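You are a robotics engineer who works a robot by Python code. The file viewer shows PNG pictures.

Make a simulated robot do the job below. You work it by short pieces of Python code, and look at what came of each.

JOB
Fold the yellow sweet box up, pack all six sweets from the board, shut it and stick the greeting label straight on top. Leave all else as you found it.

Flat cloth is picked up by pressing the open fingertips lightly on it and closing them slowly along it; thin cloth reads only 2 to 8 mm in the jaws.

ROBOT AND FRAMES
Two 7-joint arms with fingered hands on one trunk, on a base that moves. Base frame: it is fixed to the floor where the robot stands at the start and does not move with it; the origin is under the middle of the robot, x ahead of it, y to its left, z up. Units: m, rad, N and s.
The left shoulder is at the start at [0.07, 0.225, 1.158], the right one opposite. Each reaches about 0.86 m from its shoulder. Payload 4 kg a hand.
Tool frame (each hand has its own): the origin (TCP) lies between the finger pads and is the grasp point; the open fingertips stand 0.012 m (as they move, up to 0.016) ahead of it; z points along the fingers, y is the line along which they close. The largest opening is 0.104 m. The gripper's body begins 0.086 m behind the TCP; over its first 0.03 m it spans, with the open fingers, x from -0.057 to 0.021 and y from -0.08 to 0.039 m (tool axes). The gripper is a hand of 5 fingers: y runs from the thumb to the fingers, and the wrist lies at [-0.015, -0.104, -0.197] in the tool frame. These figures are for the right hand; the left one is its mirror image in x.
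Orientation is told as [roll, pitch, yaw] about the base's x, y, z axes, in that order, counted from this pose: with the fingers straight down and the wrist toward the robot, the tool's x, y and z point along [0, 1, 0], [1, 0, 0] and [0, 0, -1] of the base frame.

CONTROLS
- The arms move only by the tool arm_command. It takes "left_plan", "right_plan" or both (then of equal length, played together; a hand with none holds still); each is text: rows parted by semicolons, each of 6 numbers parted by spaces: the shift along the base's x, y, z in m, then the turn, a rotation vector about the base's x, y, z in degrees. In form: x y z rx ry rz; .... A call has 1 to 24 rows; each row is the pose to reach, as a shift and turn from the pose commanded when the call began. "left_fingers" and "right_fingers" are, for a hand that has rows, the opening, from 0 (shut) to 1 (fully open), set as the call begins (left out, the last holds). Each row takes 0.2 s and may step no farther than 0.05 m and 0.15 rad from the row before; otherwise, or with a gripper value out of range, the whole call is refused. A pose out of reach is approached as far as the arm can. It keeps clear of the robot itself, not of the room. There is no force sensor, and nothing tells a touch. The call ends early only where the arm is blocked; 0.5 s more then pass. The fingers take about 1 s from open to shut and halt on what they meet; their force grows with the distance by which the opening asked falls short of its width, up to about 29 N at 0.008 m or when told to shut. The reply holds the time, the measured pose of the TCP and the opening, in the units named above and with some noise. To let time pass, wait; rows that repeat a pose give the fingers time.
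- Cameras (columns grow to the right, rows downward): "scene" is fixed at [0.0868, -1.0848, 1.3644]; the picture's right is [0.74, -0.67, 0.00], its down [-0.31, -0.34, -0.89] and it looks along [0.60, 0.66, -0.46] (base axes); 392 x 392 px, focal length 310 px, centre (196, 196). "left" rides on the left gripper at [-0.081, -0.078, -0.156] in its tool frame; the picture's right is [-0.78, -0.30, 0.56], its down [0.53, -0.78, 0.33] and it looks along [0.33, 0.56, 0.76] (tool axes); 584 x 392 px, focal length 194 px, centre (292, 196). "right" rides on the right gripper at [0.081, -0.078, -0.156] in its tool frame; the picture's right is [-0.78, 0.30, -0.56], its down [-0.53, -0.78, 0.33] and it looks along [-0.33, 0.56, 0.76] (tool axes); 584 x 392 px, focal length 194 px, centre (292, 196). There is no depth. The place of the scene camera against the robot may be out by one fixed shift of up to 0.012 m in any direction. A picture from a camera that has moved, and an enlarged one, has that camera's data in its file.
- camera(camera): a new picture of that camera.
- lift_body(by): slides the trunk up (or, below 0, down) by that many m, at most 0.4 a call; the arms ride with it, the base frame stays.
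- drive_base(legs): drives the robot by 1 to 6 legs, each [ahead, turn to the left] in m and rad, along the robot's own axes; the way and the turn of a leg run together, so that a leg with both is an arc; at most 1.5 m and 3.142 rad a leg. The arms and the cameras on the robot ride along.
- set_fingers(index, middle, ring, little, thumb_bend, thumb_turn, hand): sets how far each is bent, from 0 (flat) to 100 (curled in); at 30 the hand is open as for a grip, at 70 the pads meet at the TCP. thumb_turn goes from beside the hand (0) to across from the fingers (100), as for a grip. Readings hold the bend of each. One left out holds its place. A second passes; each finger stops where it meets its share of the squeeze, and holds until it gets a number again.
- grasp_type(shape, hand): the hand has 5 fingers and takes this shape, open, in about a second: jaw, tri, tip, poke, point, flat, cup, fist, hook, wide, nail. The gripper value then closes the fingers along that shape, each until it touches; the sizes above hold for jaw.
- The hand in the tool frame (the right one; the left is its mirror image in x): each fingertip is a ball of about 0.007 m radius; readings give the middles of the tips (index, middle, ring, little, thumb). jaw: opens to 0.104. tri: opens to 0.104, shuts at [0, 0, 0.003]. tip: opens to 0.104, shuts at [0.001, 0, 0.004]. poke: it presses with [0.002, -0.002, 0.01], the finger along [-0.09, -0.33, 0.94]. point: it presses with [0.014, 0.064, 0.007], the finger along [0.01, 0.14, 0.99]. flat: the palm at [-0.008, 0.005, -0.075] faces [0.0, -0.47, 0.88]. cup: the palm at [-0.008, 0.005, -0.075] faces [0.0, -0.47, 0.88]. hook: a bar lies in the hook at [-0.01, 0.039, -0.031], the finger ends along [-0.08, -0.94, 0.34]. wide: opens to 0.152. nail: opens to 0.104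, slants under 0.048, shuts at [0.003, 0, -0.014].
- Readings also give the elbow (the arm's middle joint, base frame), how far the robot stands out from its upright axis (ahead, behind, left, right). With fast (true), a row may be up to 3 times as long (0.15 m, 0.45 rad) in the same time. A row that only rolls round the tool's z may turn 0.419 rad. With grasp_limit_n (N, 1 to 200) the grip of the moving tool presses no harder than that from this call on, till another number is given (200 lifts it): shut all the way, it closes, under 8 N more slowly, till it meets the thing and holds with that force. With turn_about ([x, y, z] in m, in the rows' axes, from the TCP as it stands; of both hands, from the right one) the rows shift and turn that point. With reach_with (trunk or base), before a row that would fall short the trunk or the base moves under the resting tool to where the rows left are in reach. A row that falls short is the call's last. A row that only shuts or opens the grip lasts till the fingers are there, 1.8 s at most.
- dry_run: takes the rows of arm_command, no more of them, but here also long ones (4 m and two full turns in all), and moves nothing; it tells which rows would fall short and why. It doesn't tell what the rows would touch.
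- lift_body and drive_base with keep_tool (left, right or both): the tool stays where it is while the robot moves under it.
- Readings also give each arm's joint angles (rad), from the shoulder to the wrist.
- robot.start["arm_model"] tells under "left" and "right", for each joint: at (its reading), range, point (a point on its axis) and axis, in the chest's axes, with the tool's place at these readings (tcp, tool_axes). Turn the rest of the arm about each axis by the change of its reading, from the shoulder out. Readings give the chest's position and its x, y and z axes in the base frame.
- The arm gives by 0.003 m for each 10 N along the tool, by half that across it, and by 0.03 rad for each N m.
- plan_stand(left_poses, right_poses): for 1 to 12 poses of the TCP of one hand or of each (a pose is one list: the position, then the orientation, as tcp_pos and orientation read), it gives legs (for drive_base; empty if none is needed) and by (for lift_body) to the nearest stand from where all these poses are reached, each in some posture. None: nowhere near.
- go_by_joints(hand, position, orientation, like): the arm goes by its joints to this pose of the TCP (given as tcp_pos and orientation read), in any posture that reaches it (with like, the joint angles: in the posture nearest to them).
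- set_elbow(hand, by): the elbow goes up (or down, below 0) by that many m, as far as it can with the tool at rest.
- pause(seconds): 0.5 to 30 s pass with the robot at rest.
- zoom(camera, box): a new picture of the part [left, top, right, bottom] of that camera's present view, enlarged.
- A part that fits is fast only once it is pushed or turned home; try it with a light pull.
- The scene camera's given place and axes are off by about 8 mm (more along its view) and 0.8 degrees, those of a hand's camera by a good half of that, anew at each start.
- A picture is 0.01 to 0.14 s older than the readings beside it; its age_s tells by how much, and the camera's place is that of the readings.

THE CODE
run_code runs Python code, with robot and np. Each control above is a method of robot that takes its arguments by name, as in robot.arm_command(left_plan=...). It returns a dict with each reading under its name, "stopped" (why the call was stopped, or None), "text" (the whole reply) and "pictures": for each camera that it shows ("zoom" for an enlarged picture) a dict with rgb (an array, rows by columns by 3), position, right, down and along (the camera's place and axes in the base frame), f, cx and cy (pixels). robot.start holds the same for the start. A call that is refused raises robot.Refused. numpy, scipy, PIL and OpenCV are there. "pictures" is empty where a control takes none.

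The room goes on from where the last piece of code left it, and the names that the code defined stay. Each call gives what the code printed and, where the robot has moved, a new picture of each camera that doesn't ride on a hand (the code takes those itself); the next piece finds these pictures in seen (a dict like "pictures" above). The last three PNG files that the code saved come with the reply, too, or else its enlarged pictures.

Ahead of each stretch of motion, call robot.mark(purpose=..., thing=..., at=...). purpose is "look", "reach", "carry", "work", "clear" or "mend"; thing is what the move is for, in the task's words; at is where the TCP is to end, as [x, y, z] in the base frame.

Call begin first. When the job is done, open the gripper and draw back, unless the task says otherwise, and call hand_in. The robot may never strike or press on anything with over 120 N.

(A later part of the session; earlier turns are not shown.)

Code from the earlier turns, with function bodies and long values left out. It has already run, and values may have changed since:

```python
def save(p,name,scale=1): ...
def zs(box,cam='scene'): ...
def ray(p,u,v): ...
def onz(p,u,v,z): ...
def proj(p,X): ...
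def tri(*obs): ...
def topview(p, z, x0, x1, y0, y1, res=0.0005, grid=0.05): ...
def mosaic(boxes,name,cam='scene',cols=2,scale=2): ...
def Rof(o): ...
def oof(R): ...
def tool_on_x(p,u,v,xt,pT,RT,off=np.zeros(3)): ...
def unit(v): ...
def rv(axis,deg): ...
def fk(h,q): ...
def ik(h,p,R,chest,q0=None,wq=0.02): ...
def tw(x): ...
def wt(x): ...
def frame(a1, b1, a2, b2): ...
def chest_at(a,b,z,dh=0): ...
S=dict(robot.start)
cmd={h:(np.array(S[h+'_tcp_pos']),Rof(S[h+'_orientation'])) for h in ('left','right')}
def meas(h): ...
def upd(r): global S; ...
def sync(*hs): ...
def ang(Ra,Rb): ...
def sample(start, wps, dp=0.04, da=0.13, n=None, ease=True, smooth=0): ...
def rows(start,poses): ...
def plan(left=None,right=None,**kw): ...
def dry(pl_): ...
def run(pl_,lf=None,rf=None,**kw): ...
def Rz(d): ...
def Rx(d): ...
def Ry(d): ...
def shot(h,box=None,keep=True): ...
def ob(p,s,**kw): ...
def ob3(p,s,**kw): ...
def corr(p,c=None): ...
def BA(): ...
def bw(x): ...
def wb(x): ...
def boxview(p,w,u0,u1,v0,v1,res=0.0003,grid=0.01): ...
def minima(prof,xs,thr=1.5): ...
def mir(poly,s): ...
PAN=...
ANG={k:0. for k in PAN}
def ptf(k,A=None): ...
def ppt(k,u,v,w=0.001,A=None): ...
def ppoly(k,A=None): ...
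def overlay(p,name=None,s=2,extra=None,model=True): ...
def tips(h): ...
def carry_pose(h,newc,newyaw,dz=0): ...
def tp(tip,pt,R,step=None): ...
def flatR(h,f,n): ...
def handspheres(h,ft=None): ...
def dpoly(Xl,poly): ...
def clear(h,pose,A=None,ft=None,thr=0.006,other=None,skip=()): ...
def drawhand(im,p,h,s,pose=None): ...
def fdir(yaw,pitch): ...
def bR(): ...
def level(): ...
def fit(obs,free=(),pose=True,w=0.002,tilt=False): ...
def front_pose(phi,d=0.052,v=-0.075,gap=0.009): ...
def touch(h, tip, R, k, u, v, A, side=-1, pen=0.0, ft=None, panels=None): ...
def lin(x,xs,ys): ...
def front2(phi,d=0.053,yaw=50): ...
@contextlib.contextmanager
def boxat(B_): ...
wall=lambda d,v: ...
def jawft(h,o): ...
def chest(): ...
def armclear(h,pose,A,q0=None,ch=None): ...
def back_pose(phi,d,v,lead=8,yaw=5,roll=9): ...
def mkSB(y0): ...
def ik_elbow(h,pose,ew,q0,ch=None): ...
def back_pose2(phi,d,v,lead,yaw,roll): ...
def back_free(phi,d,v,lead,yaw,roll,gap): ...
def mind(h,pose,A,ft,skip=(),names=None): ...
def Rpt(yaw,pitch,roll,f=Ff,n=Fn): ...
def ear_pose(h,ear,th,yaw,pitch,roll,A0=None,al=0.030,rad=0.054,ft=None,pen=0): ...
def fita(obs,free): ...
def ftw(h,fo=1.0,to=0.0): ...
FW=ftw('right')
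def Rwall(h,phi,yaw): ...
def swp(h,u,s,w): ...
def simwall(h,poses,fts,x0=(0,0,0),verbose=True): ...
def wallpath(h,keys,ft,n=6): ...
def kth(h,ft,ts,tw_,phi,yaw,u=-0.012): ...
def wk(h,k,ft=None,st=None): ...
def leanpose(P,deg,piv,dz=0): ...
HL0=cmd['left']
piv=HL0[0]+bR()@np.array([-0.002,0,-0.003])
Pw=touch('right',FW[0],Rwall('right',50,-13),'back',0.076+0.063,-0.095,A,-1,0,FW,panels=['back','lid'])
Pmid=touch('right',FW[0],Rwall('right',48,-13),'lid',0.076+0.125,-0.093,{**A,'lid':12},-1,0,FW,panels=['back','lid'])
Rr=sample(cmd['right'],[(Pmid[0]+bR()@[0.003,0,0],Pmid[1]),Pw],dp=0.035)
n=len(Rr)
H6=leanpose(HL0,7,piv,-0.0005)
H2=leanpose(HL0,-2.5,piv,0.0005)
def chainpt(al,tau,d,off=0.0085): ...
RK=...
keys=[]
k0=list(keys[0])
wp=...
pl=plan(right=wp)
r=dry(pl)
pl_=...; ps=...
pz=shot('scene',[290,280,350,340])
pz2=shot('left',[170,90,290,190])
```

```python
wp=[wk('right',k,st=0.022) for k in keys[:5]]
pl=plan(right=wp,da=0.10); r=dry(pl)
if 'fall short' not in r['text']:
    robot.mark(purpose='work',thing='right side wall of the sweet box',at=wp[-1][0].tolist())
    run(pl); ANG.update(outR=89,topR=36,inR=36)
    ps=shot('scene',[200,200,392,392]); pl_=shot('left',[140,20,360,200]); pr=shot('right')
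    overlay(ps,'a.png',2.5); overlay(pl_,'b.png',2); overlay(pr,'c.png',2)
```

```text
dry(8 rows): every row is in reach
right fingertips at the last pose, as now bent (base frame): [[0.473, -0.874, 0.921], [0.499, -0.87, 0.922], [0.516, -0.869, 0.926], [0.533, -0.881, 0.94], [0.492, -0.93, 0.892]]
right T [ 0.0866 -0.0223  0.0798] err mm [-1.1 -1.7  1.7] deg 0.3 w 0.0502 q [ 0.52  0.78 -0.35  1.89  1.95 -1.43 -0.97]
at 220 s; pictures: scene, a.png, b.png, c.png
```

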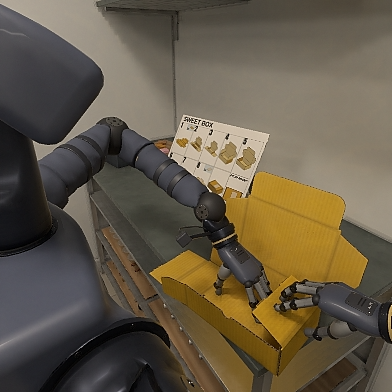

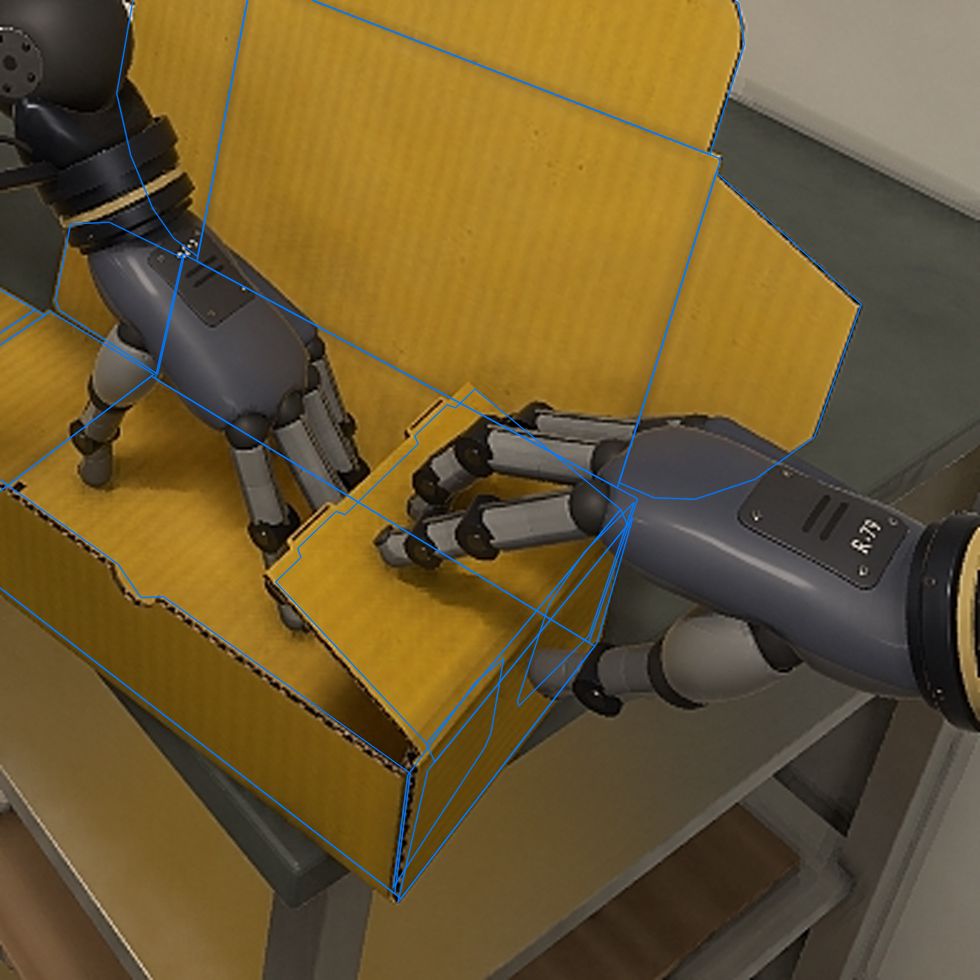

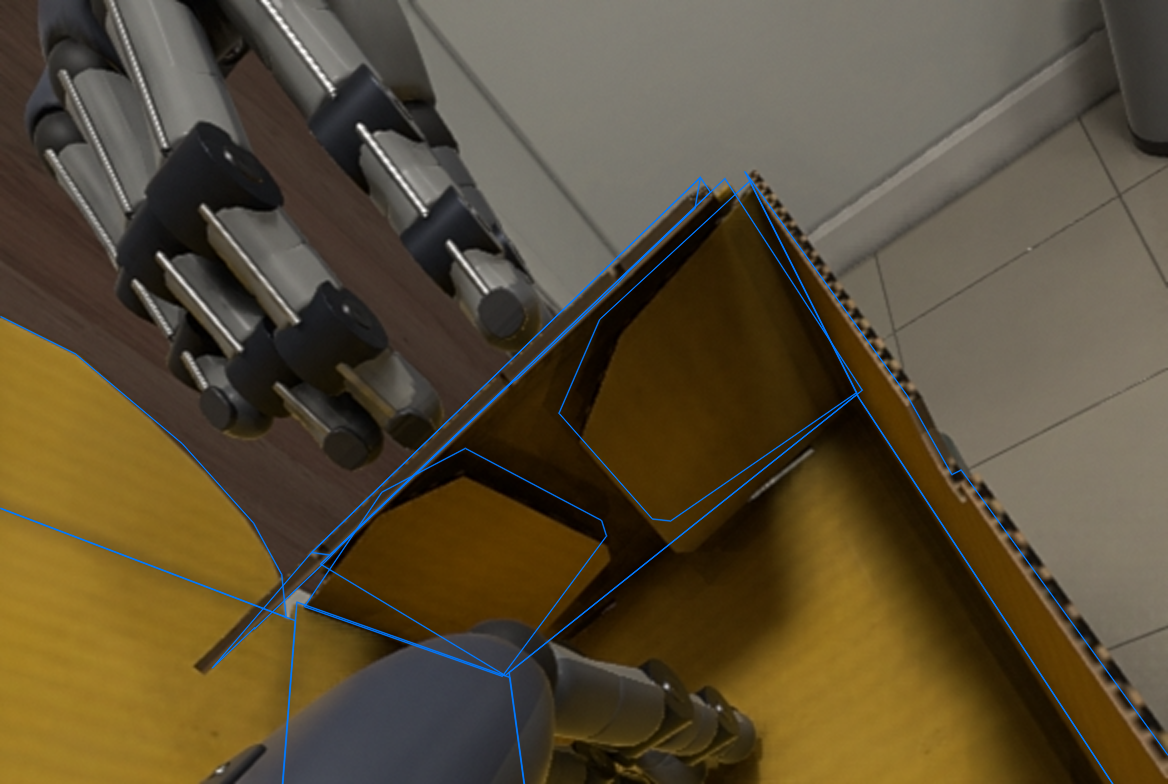

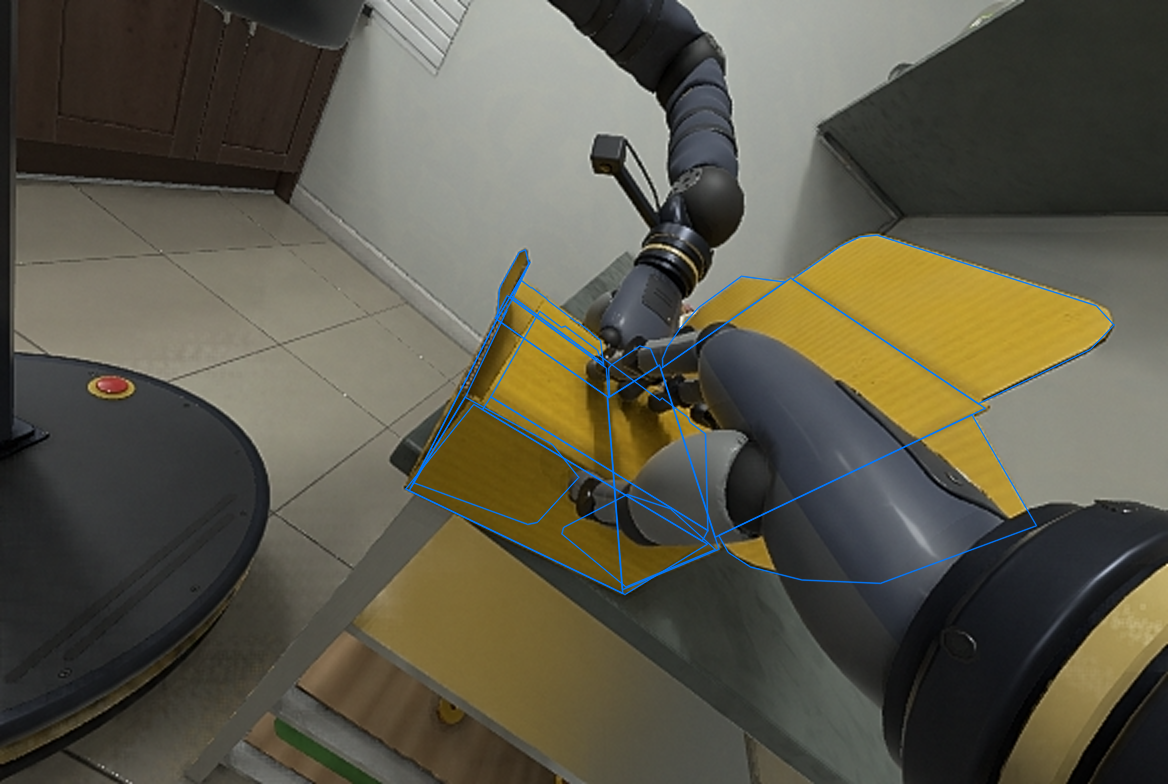

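```python
k6=list(keys[6]); k6[1]+=0.002
k7=kth('right',FW,-0.009,0.045,87)[:4]+[0] if False else kth('right',FW,-0.009,0.045,87,0)
print(np.round(k7,4))
wp=[wk('right',k,st=0.015) for k in (keys[5],k6,k7)]
pl=plan(right=wp,da=0.09); r=dry(pl)
if 'fall short' not in r['text']:
    robot.mark(purpose='work',thing='right inner wall of the sweet box',at=wp[-1][0].tolist())
    run(pl); ANG.update(outR=89,topR=63,inR=63,earFR=100,earBR=100); print(S['right_bend'],np.round(wb(tips('right'))+[0,0.118,0],4))
    ps=shot('scene',[200,200,392,392]); pl_=shot('left',[140,20,360,200]); pr=shot('right')
    overlay(ps,'a.png',2.5); overlay(pl_,'b.png',2); overlay(pr,'c.png',2)
```

```text
[-0.0013  0.0585  0.048  87.      0.    ]
dry(6 rows): every row is in reach
right fingertips at the last pose, as now bent (base frame): [[0.473, -0.863, 0.868], [0.499, -0.857, 0.868], [0.516, -0.857, 0.872], [0.532, -0.862, 0.89], [0.492, -0.926, 0.866]]
right T [ 0.085  -0.0141  0.0583] err mm [-1.8  0.2  9.9] deg 2.48 w 0.0565 q [ 0.73  0.75 -0.57  1.98  1.65 -1.54 -0.74]
[28.0, 28.0, 30.0, 32.0, 68.0, 100.0] [[-0.0291  0.0585  0.0619]
 [-0.0072  0.0613  0.0608]
 [ 0.0147  0.0592  0.0636]
 [ 0.0305  0.0523  0.0823]
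 [-0.0127 -0.0105  0.0558]]
at 227 s; pictures: scene, a.png, b.png, c.png
```

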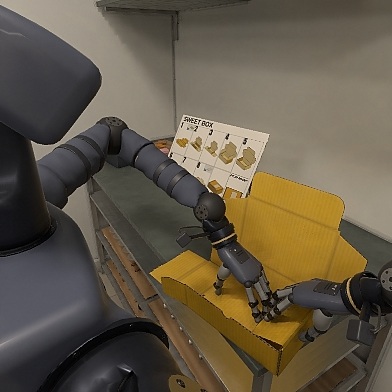

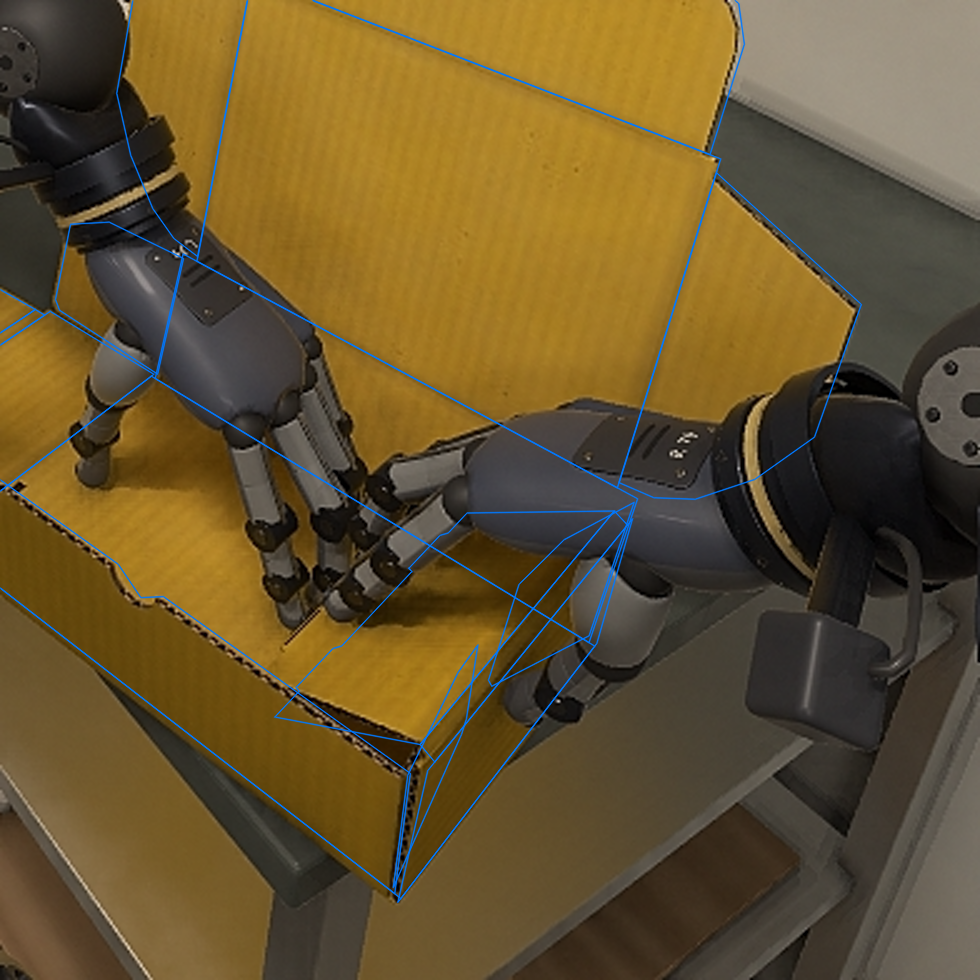

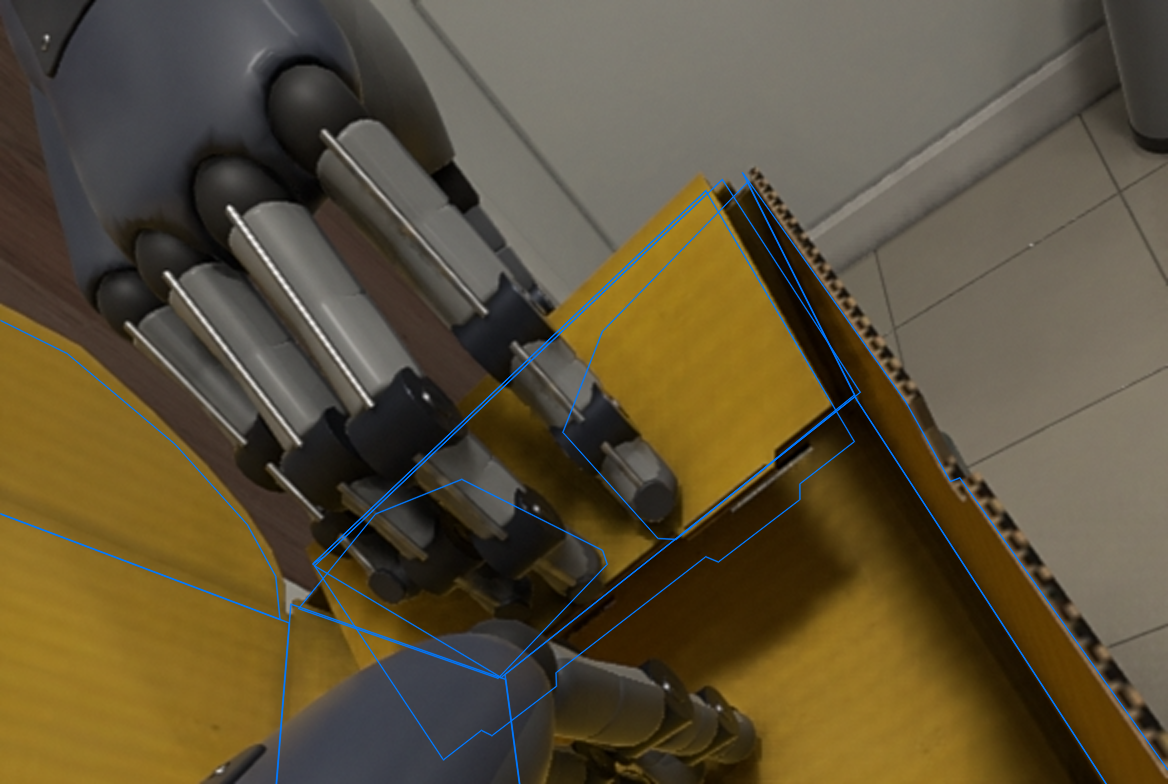

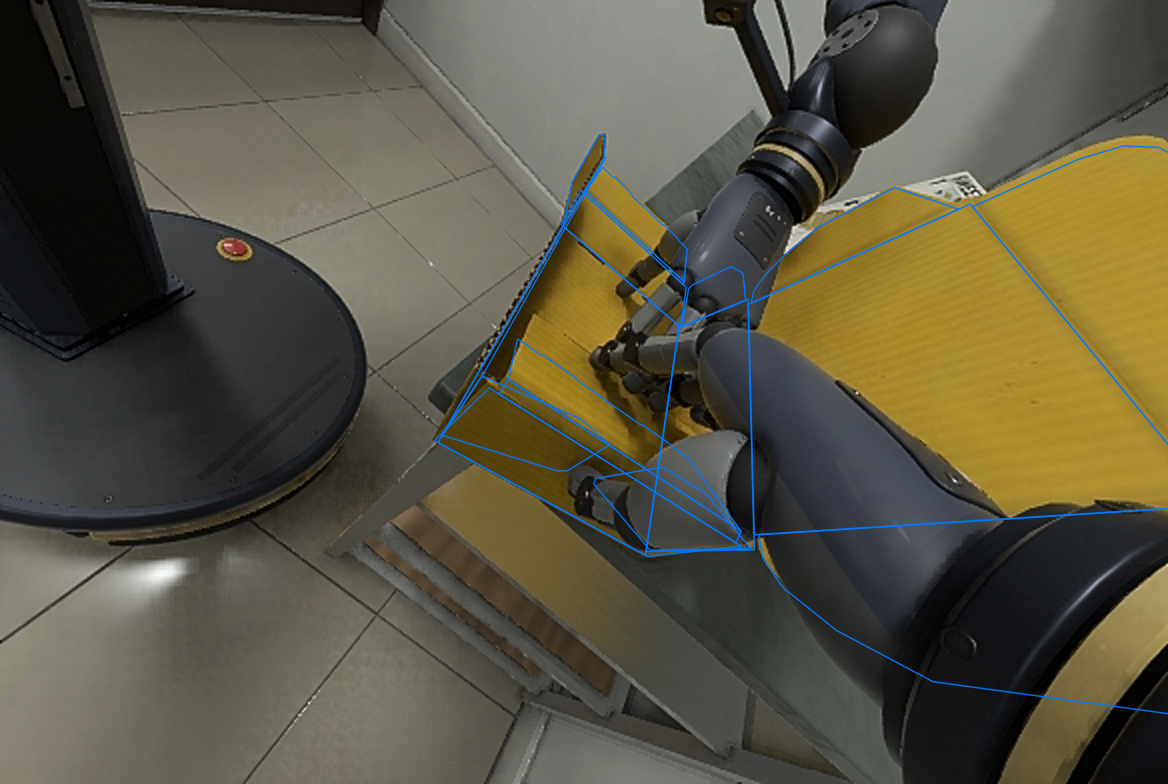

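```python
print(S['text'][-400:])
pz=shot('scene',[245,290,305,350]); save(pz,'a.png',2.2)
pz2=shot('left',[180,130,280,200]); save(pz2,'b.png',1.8)
pz3=shot('right',[230,130,350,220]); save(pz3,'c.png',1.8)
fita([(pl_,2,{'inRf':(831,412),'frontR':(752,172),'outRf':(733,182)}),(pr,2,{'inRf':(533,314),'outRf':(486,380)})],['outR','topR','inR','front'])
print(np.round(wb(tips('left')),3),S['left_bend'])
N2,X2,r2=handspheres('left'); Rp,t=ptf('inR'); d=(dpoly((wb(meas('left')[0]+X2@meas('left')[1].T)-t)@Rp,PAN['inR'][3])-r2); print(N2[d.argmin()],d.min())
```

```text
, 1.977, 1.651, -1.536, -0.738]
right_elbow: [0.3006, -1.2152, 0.926]
right joints allow a turn about the tool's z of: [3.142, -2.618]
trunk travel left (down, up): [-0.594, 0.346]
robot x, y, heading: [0.0709, -0.7656, -0.034]
stands out: [0.505, 0.27, 0.476, 0.524]
chest position: [0.0694, -0.7653, 1.0996]
chest axes: [[0.9994, -0.0355, 0.0022], [0.0355, 0.9994, -0.0002], [-0.0022, 0.0003, 1.0]]
{'outR': 91.6, 'topR': 27.4, 'inR': 83.8, 'front': 83.2} [('inRf', 0.2), ('frontR', 1.4), ('outRf', 2.3), ('inRf', 1.4), ('outRf', 2.8)]
[[-0.005 -0.026  0.01 ]
 [ 0.012 -0.025  0.01 ]
 [ 0.028 -0.026  0.013]
 [ 0.044 -0.023  0.031]
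 [-0.001  0.089  0.009]] [31.0, 30.0, 30.0, 30.0, 38.0, 97.0]
mid1 0.010084073238784502
at 232 s; pictures: a.png, b.png, c.png
```

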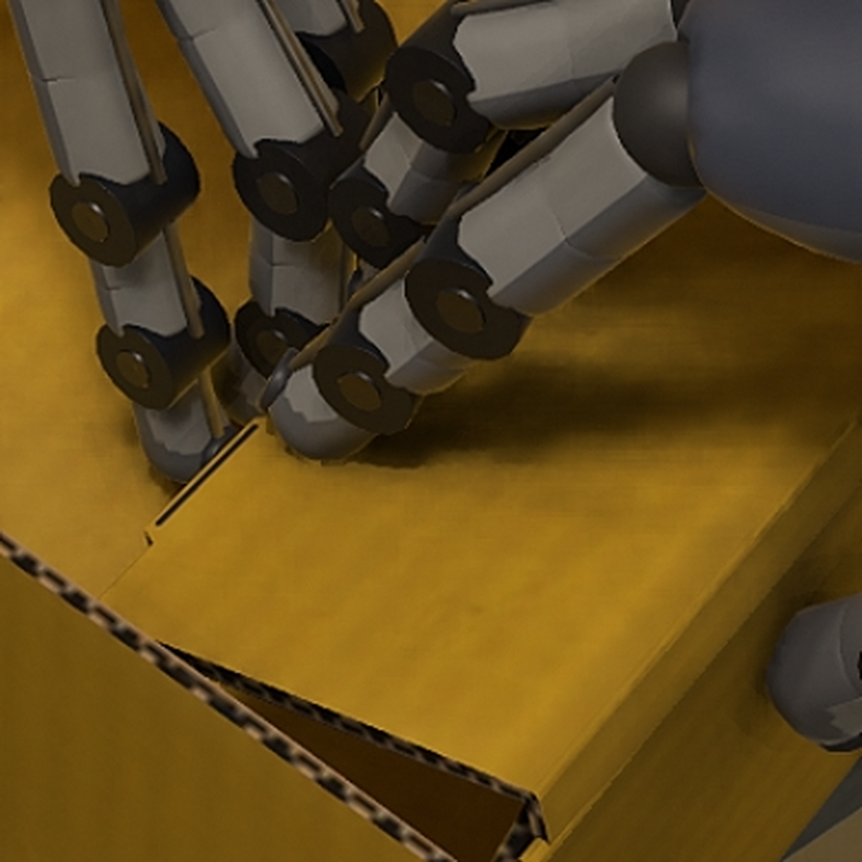

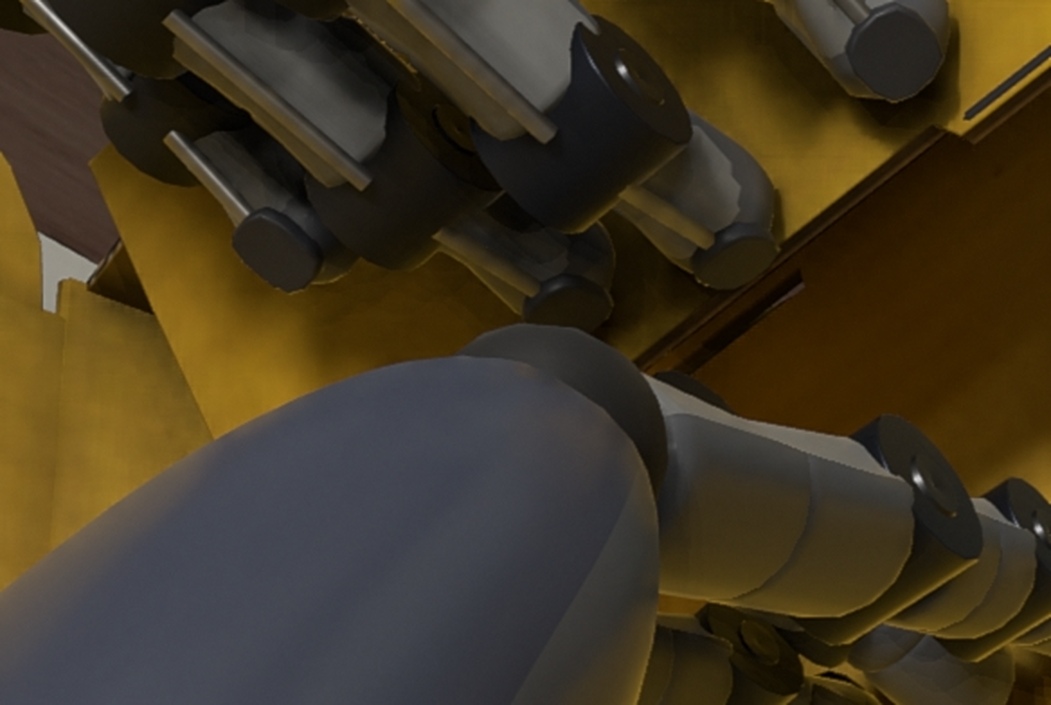

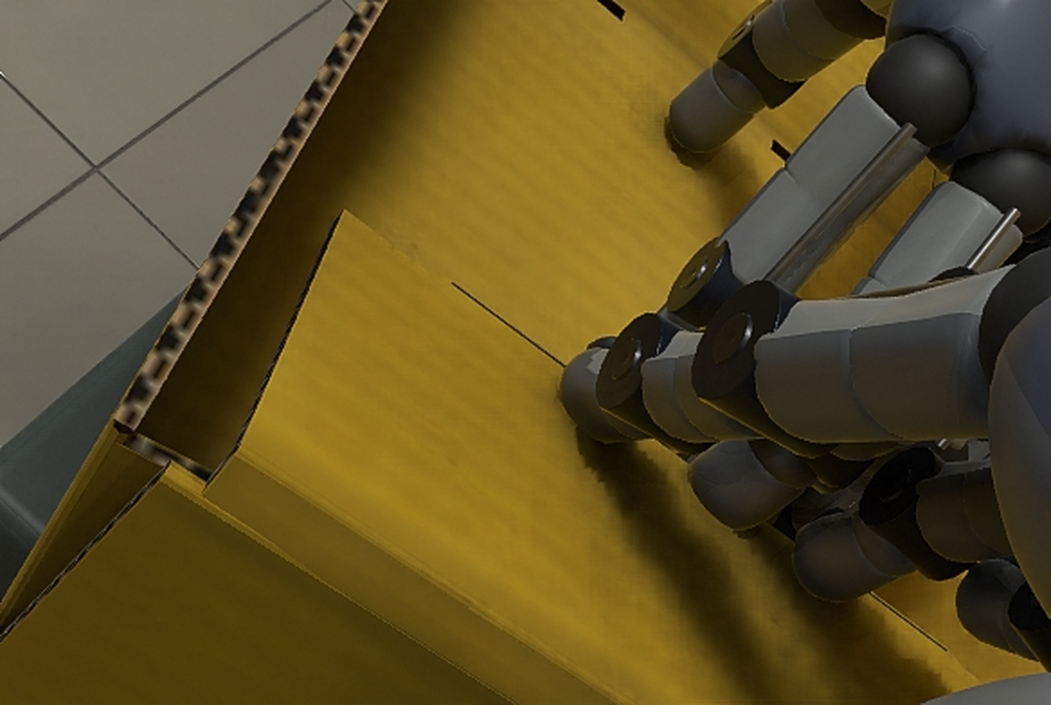

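```python
ANG.update(back=78,lid=3,outR=90,topR=28,inR=60)
FL=np.array(S['left_fingertips'])
PR=wk('right',[-0.004,0.0515,0.0885,66,0]); PR=leanpose(PR,8,PR[0]+PR[1]@FW[1])
Af={**ANG,'back':88,'lid':14}
print('R',clear('right',PR,Af,FW,thr=0.012),np.round(wb(PR[0]+FW@PR[1].T)+[0,0.118,0],4))
PR7=wk('right',[-0.004,0.0585,0.048,87,0]); PR7=leanpose(PR7,8,PR7[0]+PR7[1]@FW[1]); print('R7',clear('right',PR7,{**Af,'topR':50,'inR':76},FW,thr=0.012))
WL=[]
for ph,lam,al,phi,yaw in [(72,2,0.165,60,-6),(82,6,0.18,58,-10),(88,14,0.188,56,-13)]:
    A={**ANG,'back':ph,'lid':lam}
    P=touch('left',FL[0],Rwall('left',phi,yaw),'lid',0.076+al,0.088,A,-1,0,FL,panels=['back','lid','tuck']); WL.append(P)
    print(ph,lam,np.round(wb(P[0]+P[1]@FL[0]),3),clear('left',P,A,FL,thr=0.012),armclear('left',P,A))
def lk(x,phi,yaw,st=None): return tp(FL[0],bw(x),Rwall('left',phi,yaw),st)
wl=[lk([-0.008,-0.018,0.045],89,0,0.025),lk([-0.008,0.03,0.11],84,0,0.045),lk([0.02,0.14,0.14],76,0,0.045),lk([0.075,0.205,0.15],69,-2,0.045),lk([0.135,0.185,0.152],64,-4,0.045),WL[0]+(0.04,)]+[w+(0.018,) for w in WL[1:]]
Ls=sample(cmd['left'],wl)
for i,P in enumerate(Ls): print(i,np.round(wb(P[0]+P[1]@FL[0]),3),clear('left',P,ANG,FL,thr=0.01,other=PR))
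Rs=sample(cmd['right'],[PR+(0.015,)],da=0.1); print(len(Rs))
pl={'left':[cmd['left']]*(len(Rs)-2)+Ls}; pl['right']=Rs+[PR]*(len(pl['left'])-len(Rs)); r=dry(pl)
```

```text
R thumb-outR 2, thumb-topR 7, ind-inR -3 [[-0.0207  0.0492  0.0856]
 [-0.004   0.0515  0.0885]
 [ 0.0128  0.0502  0.0945]
 [ 0.026   0.0399  0.1125]
 [-0.0108 -0.0105  0.0602]]
R7 thumb-outR 1, ind-inR -3
72 2 [0.135 0.088 0.156] ind-lid -0, mid1-tuck 9, ind1-flapL -4 (array([ 1.41,  0.86, -1.42,  1.39,  2.57, -1.1 , -1.34]), np.float64(0.0), array([-0.13,  0.56,  0.25]), (np.float64(0.138), 'flapL'))
82 6 [0.098 0.088 0.18 ] ind-lid -0, ind-flapL 2 (array([ 1.43,  0.91, -1.41,  1.5 ,  2.62, -1.12, -1.33]), np.float64(0.0), array([-0.14,  0.57,  0.25]), (np.float64(0.148), 'flapL'))
88 14 [0.063 0.088 0.188] ind-lid 0, ind-flapL 5 (array([ 1.42,  0.97, -1.42,  1.6 ,  2.67, -1.11, -1.35]), np.float64(0.0), array([-0.15,  0.58,  0.25]), (np.float64(0.154), 'flapL'))
0 [-0.007 -0.022  0.016] ind-base 6, ind-TABLE 8
1 [-0.008 -0.019  0.041] 
2 [-0.008  0.005  0.076] 
3 [-0.007  0.034  0.111] 
4 [0.004 0.077 0.123] 
5 [0.015 0.12  0.135] 
6 [0.035 0.158 0.143] 
7 [0.064 0.192 0.148] 
8 [0.1   0.196 0.151] 
9 [0.135 0.179 0.152] 
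10 [0.135 0.14  0.154] 
11 [0.135 0.102 0.155] 
12 [0.124 0.088 0.163] ind-lid 9, ind1-flapL 9
13 [0.108 0.088 0.174] ind-lid -8, mid1-tuck 3, ind-flapL -8
14 [0.091 0.088 0.182] mid-lid -7, mid-tuck -5, mid-flapL -1
15 [0.072 0.088 0.186] ring-lid -4, ring-tuck -4, ring-flapL -0
16 [0.063 0.088 0.188] lit-lid -8, lit-tuck -7, lit-flapL -1
5
dry(20 rows): every row is in reach
left fingertips at the last pose, as now bent (base frame): [[0.554, -0.704, 1.009], [0.571, -0.708, 1.009], [0.587, -0.708, 1.012], [0.605, -0.699, 1.026], [0.574, -0.611, 0.947]]
right fingertips at the last pose, as now bent (base frame): [[0.47, -0.866, 0.907], [0.495, -0.861, 0.91], [0.513, -0.865, 0.915], [0.528, -0.876, 0.931], [0.491, -0.926, 0.882]]
at 234 s; pictures: scene
```

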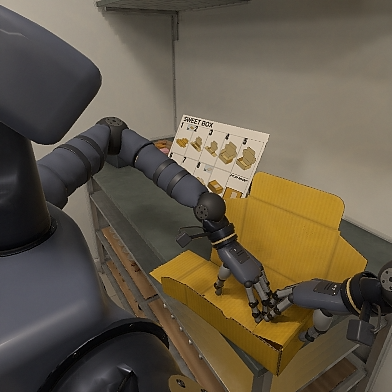

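```python
robot.mark(purpose='mend',thing='right inner wall of the sweet box',at=PR[0].tolist())
run({'right':Rs}); print(S['right_bend'],np.round(wb(tips('right'))+[0,0.118,0],4))
ps=shot('scene',[245,290,305,350]); pl_=shot('left',[140,20,360,200]); pr=shot('right',[220,130,340,230])
ANG['earFR']=ANG['earBR']=100
overlay(ps,'a.png',2.2); overlay(pl_,'b.png',2); overlay(pr,'c.png',2)
```

```text
right T [ 0.0887 -0.0189  0.0671] err mm [ 0.8 -1.5  0.9] deg 0.4 w 0.0419 q [ 0.48  0.8  -0.35  1.97  1.86 -1.36 -1.05]
[34.0, 30.0, 30.0, 30.0, 70.0, 100.0] [[-0.0314  0.0437  0.0809]
 [-0.0017  0.0488  0.0894]
 [ 0.0135  0.049   0.0946]
 [ 0.0259  0.0388  0.1123]
 [-0.0106 -0.0092  0.0656]]
at 236 s; pictures: scene, a.png, b.png, c.png
```

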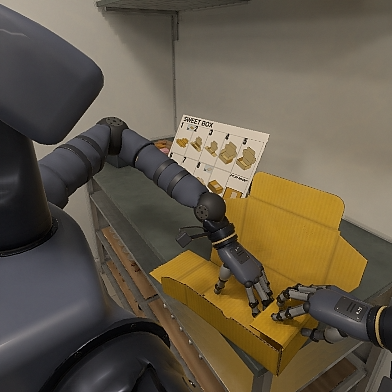

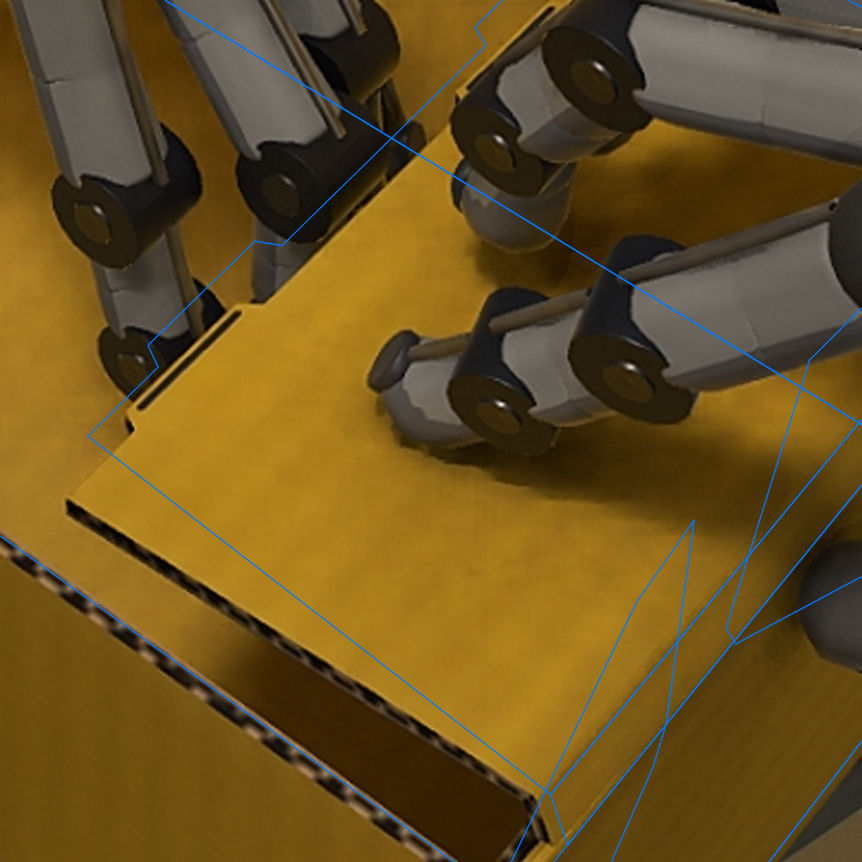

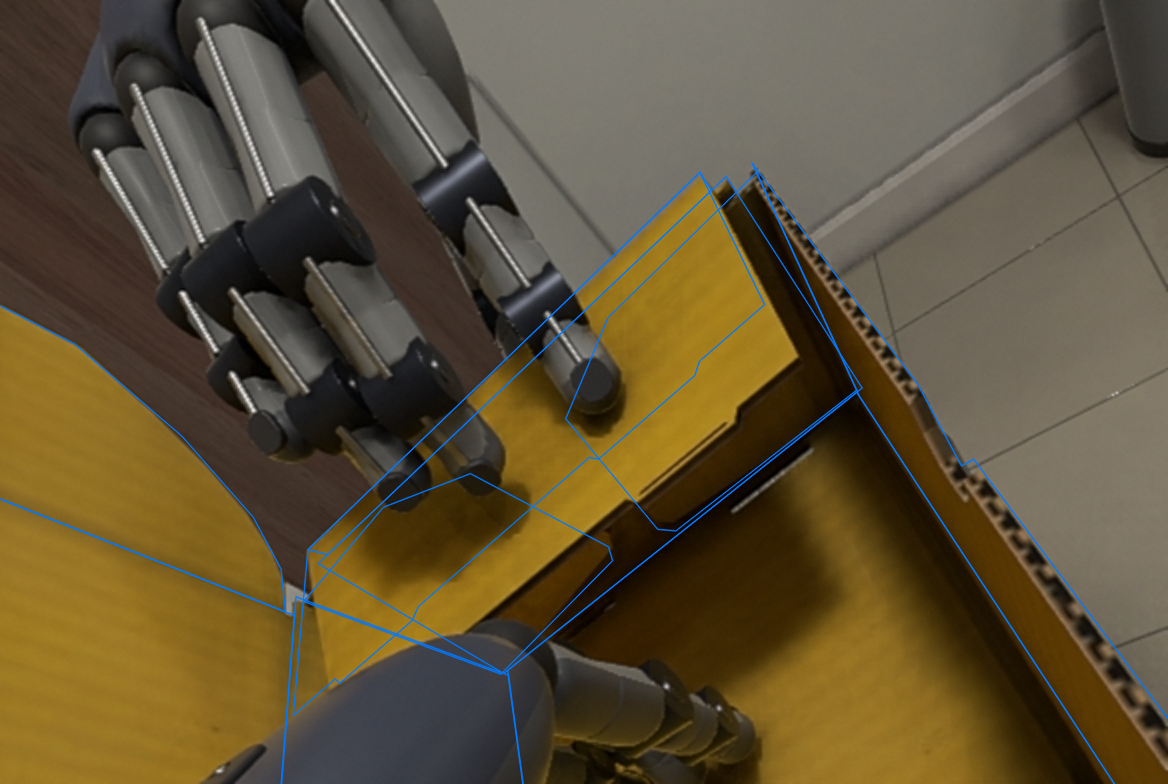

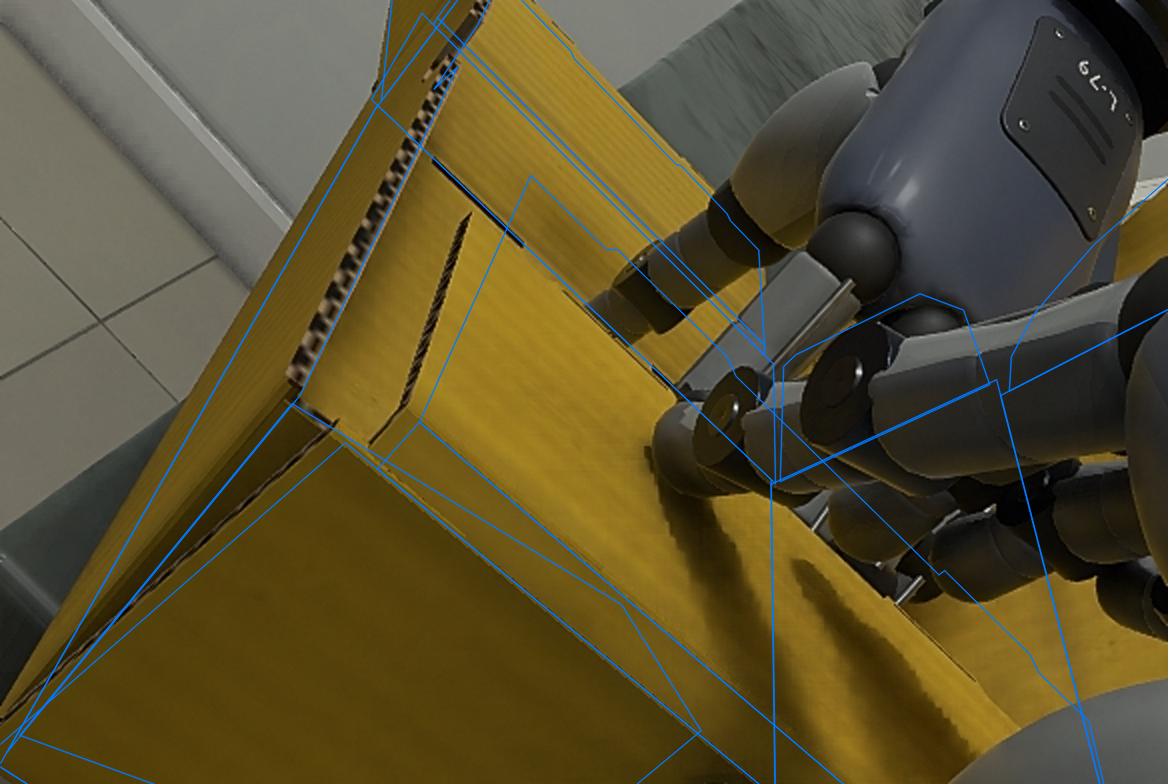

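```python
thb=PR[0]+PR[1]@FW[4]; Rd=rv(bR()@np.array([1.,0,0]),5); PR2=(thb+Rd@(PR[0]-thb)+[0,0,-0.001],Rd@PR[1])
print(np.round(wb(PR2[0]+np.array(S['right_fingertips'])@PR2[1].T)+[0,0.118,0],4))
pl={'left':Ls,'right':sample(PR,[PR2],n=2)+[PR2]*(len(Ls)-2)}; r=dry(pl)
if 'fall short' not in r['text']:
    robot.mark(purpose='mend',thing='back wall and lid of the sweet box',at=Ls[-1][0].tolist())
    run(pl); ANG.update(back=88,lid=14,inR=66)
    ps=shot('scene',[200,160,392,392]); pl_=shot('left'); pr=shot('right')
    overlay(ps,'a.png',2.5); overlay(pl_,'b.png',2); overlay(pr,'c.png',2)
```

```text
[[-0.032   0.0433  0.084 ]
 [-0.0023  0.0478  0.0928]
 [ 0.0129  0.0476  0.098 ]
 [ 0.0254  0.036   0.1146]
 [-0.0109 -0.0079  0.0639]]
dry(17 rows): every row is in reach
left fingertips at the last pose, as now bent (base frame): [[0.554, -0.704, 1.009], [0.571, -0.708, 1.009], [0.587, -0.708, 1.012], [0.605, -0.699, 1.026], [0.576, -0.607, 0.944]]
right fingertips at the last pose, as now bent (base frame): [[0.469, -0.876, 0.904], [0.498, -0.868, 0.913], [0.513, -0.868, 0.919], [0.527, -0.88, 0.936], [0.494, -0.924, 0.885]]
left T [0.1159 0.2554 0.1588] err mm [ 0.5 -0.2  0.1] deg 0.53 w 0.0982 q [ 1.32  0.96 -1.26  1.62  2.57 -1.13 -1.28]
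right T [ 0.0858 -0.0191  0.0663] err mm [-2.3 -1.2  0.6] deg 0.52 w 0.0469 q [ 0.42  0.81 -0.31  1.95  1.94 -1.32 -1.12]
at 241 s; pictures: scene, a.png, b.png, c.png
```

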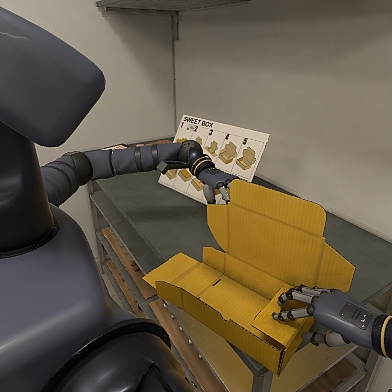

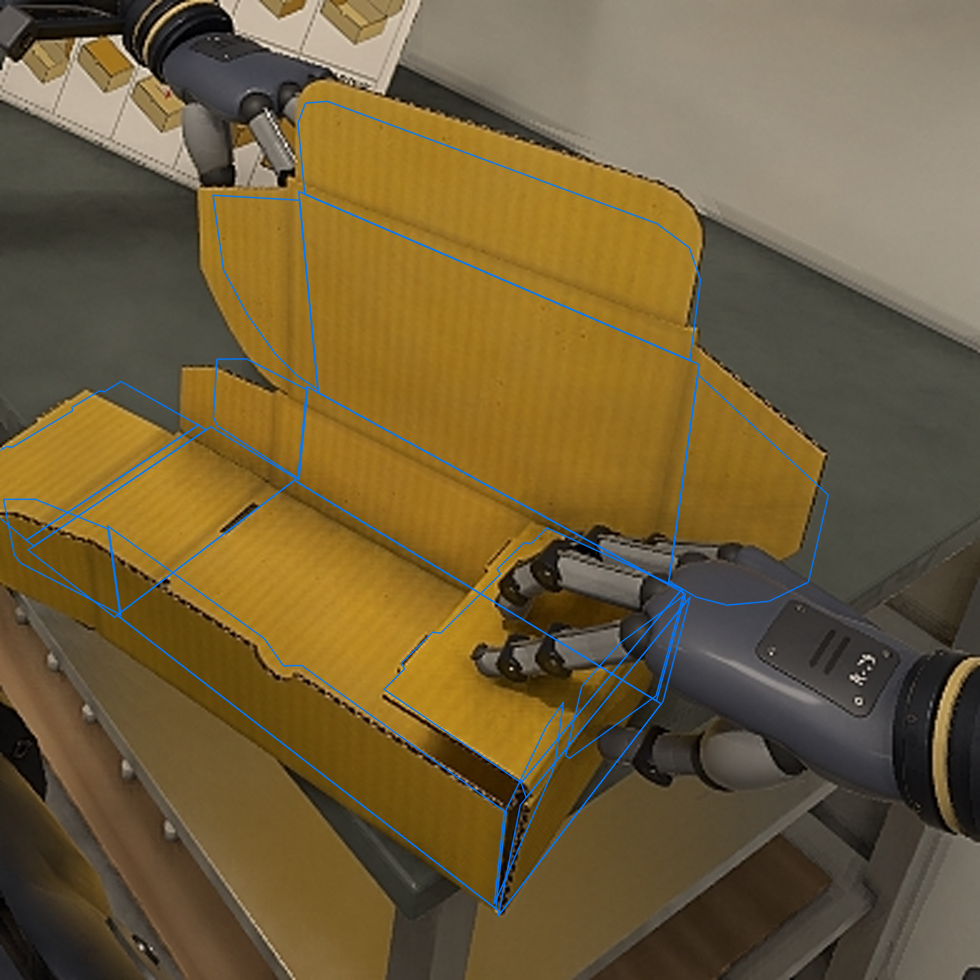

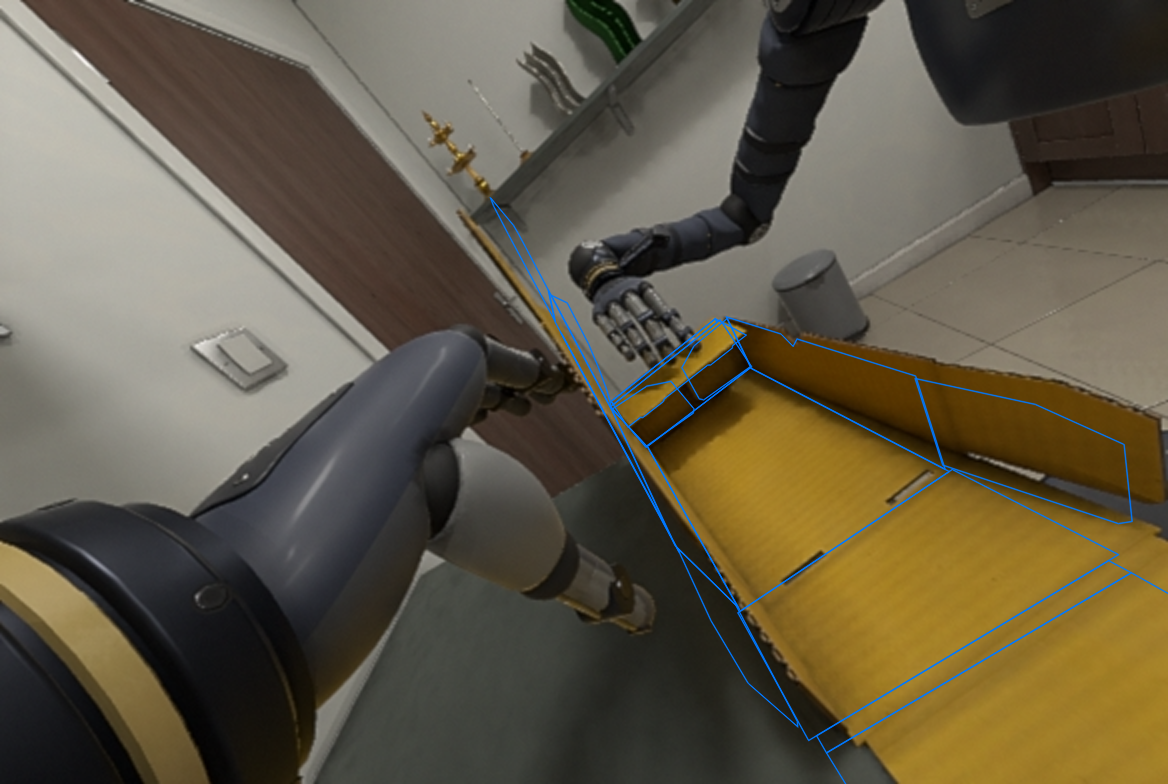

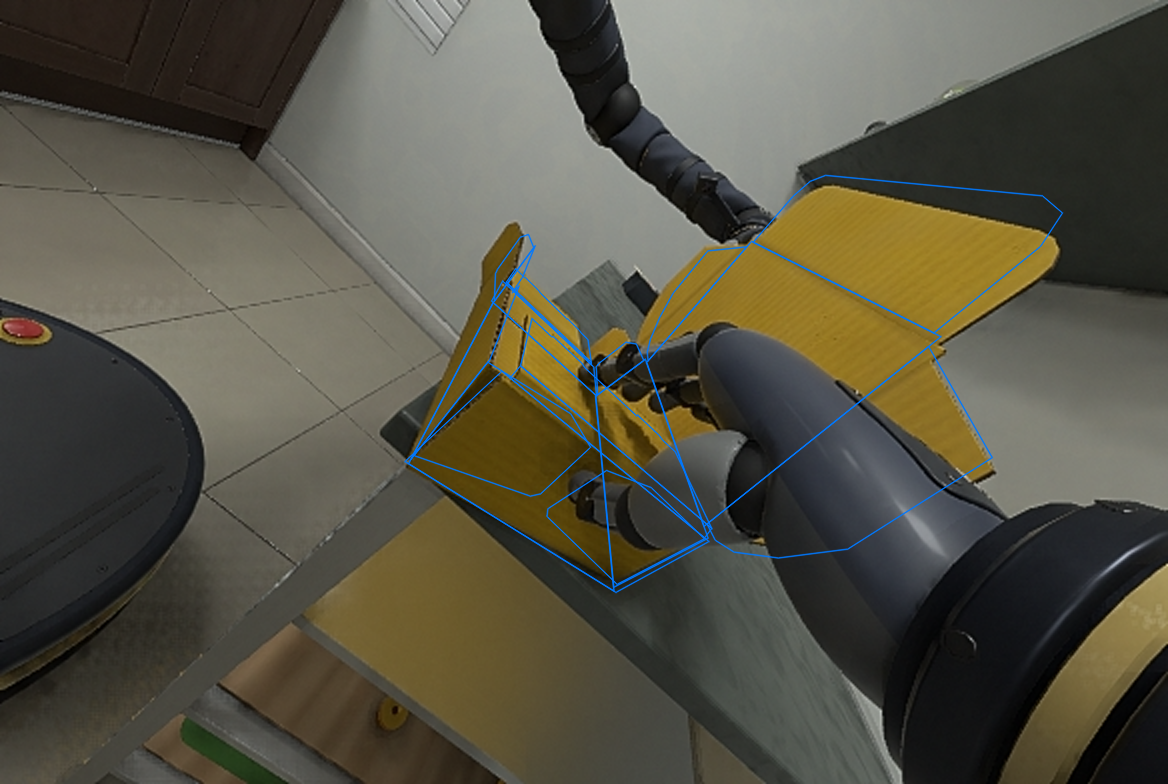

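```python
pz=shot('scene',[200,230,290,320]); 
fit([(ps,2.5,{'flapR':(826,454),'lidRf':(699,329),'lidLf':(287,180),'flapL':(199,187),'earBL':(183,368),'inLb':(87,390),'slotLb':(239,518),'cutFR':(502,913),'inRf':(382,694),'notch':(284,680),'cutLidL':(279,390),'frontR':(503,809)}),
     (pl_,2,{'slotLb':(802,567),'slotLf':(910,487),'outLf':(1155,522),'outLb':(855,745),'earFL':(1160,421),'frontR':(728,319),'frontL':(936,360)}),
     (pr,2,{'flapR':(996,474),'lidRf':(946,352),'outRf':(499,372),'earFL':(514,224),'inRf':(527,316)})],free=['back','lid','flapR','flapL','front','earFL','earBL','outR','inR'],tilt=False)
overlay(ps,'a.png',2.5); overlay(pl_,'b.png',2); overlay(pr,'c.png',2)
print(np.round(wb(tips('right'))+[0,0.118,0],4))
```

```text
box in table [0.063  0.1071 0.    ] yaw rel 17.47 tilt [0. 0. 0.] {'back': 88.7, 'lid': 5.9, 'flapR': 8.1, 'flapL': 1.1, 'front': 81.8, 'earFL': -7.7, 'earBL': -0.2, 'outR': 89.0, 'inR': 66.2} res mm [('flapR', 1.0), ('lidRf', 1.0), ('lidLf', 2.4), ('flapL', 0.1), ('earBL', 0.6), ('inLb', 0.4), ('slotLb', 0.9), ('cutFR', 2.8), ('inRf', 0.5), ('notch', 4.5), ('cutLidL', 4.7), ('frontR', 2.6), ('slotLb', 1.2), ('slotLf', 0.6), ('outLf', 2.6), ('outLb', 1.4), ('earFL', 2.1), ('frontR', 4.3), ('frontL', 1.0), ('flapR', 2.5), ('lidRf', 1.6), ('outRf', 2.6), ('earFL', 5.1), ('inRf', 0.4)]
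[[-0.0328  0.0403  0.0847]
 [-0.0044  0.0437  0.0928]
 [ 0.0123  0.0413  0.0987]
 [ 0.0238  0.0287  0.1154]
 [-0.0157 -0.0147  0.0599]]
at 241 s; pictures: a.png, b.png, c.png
```

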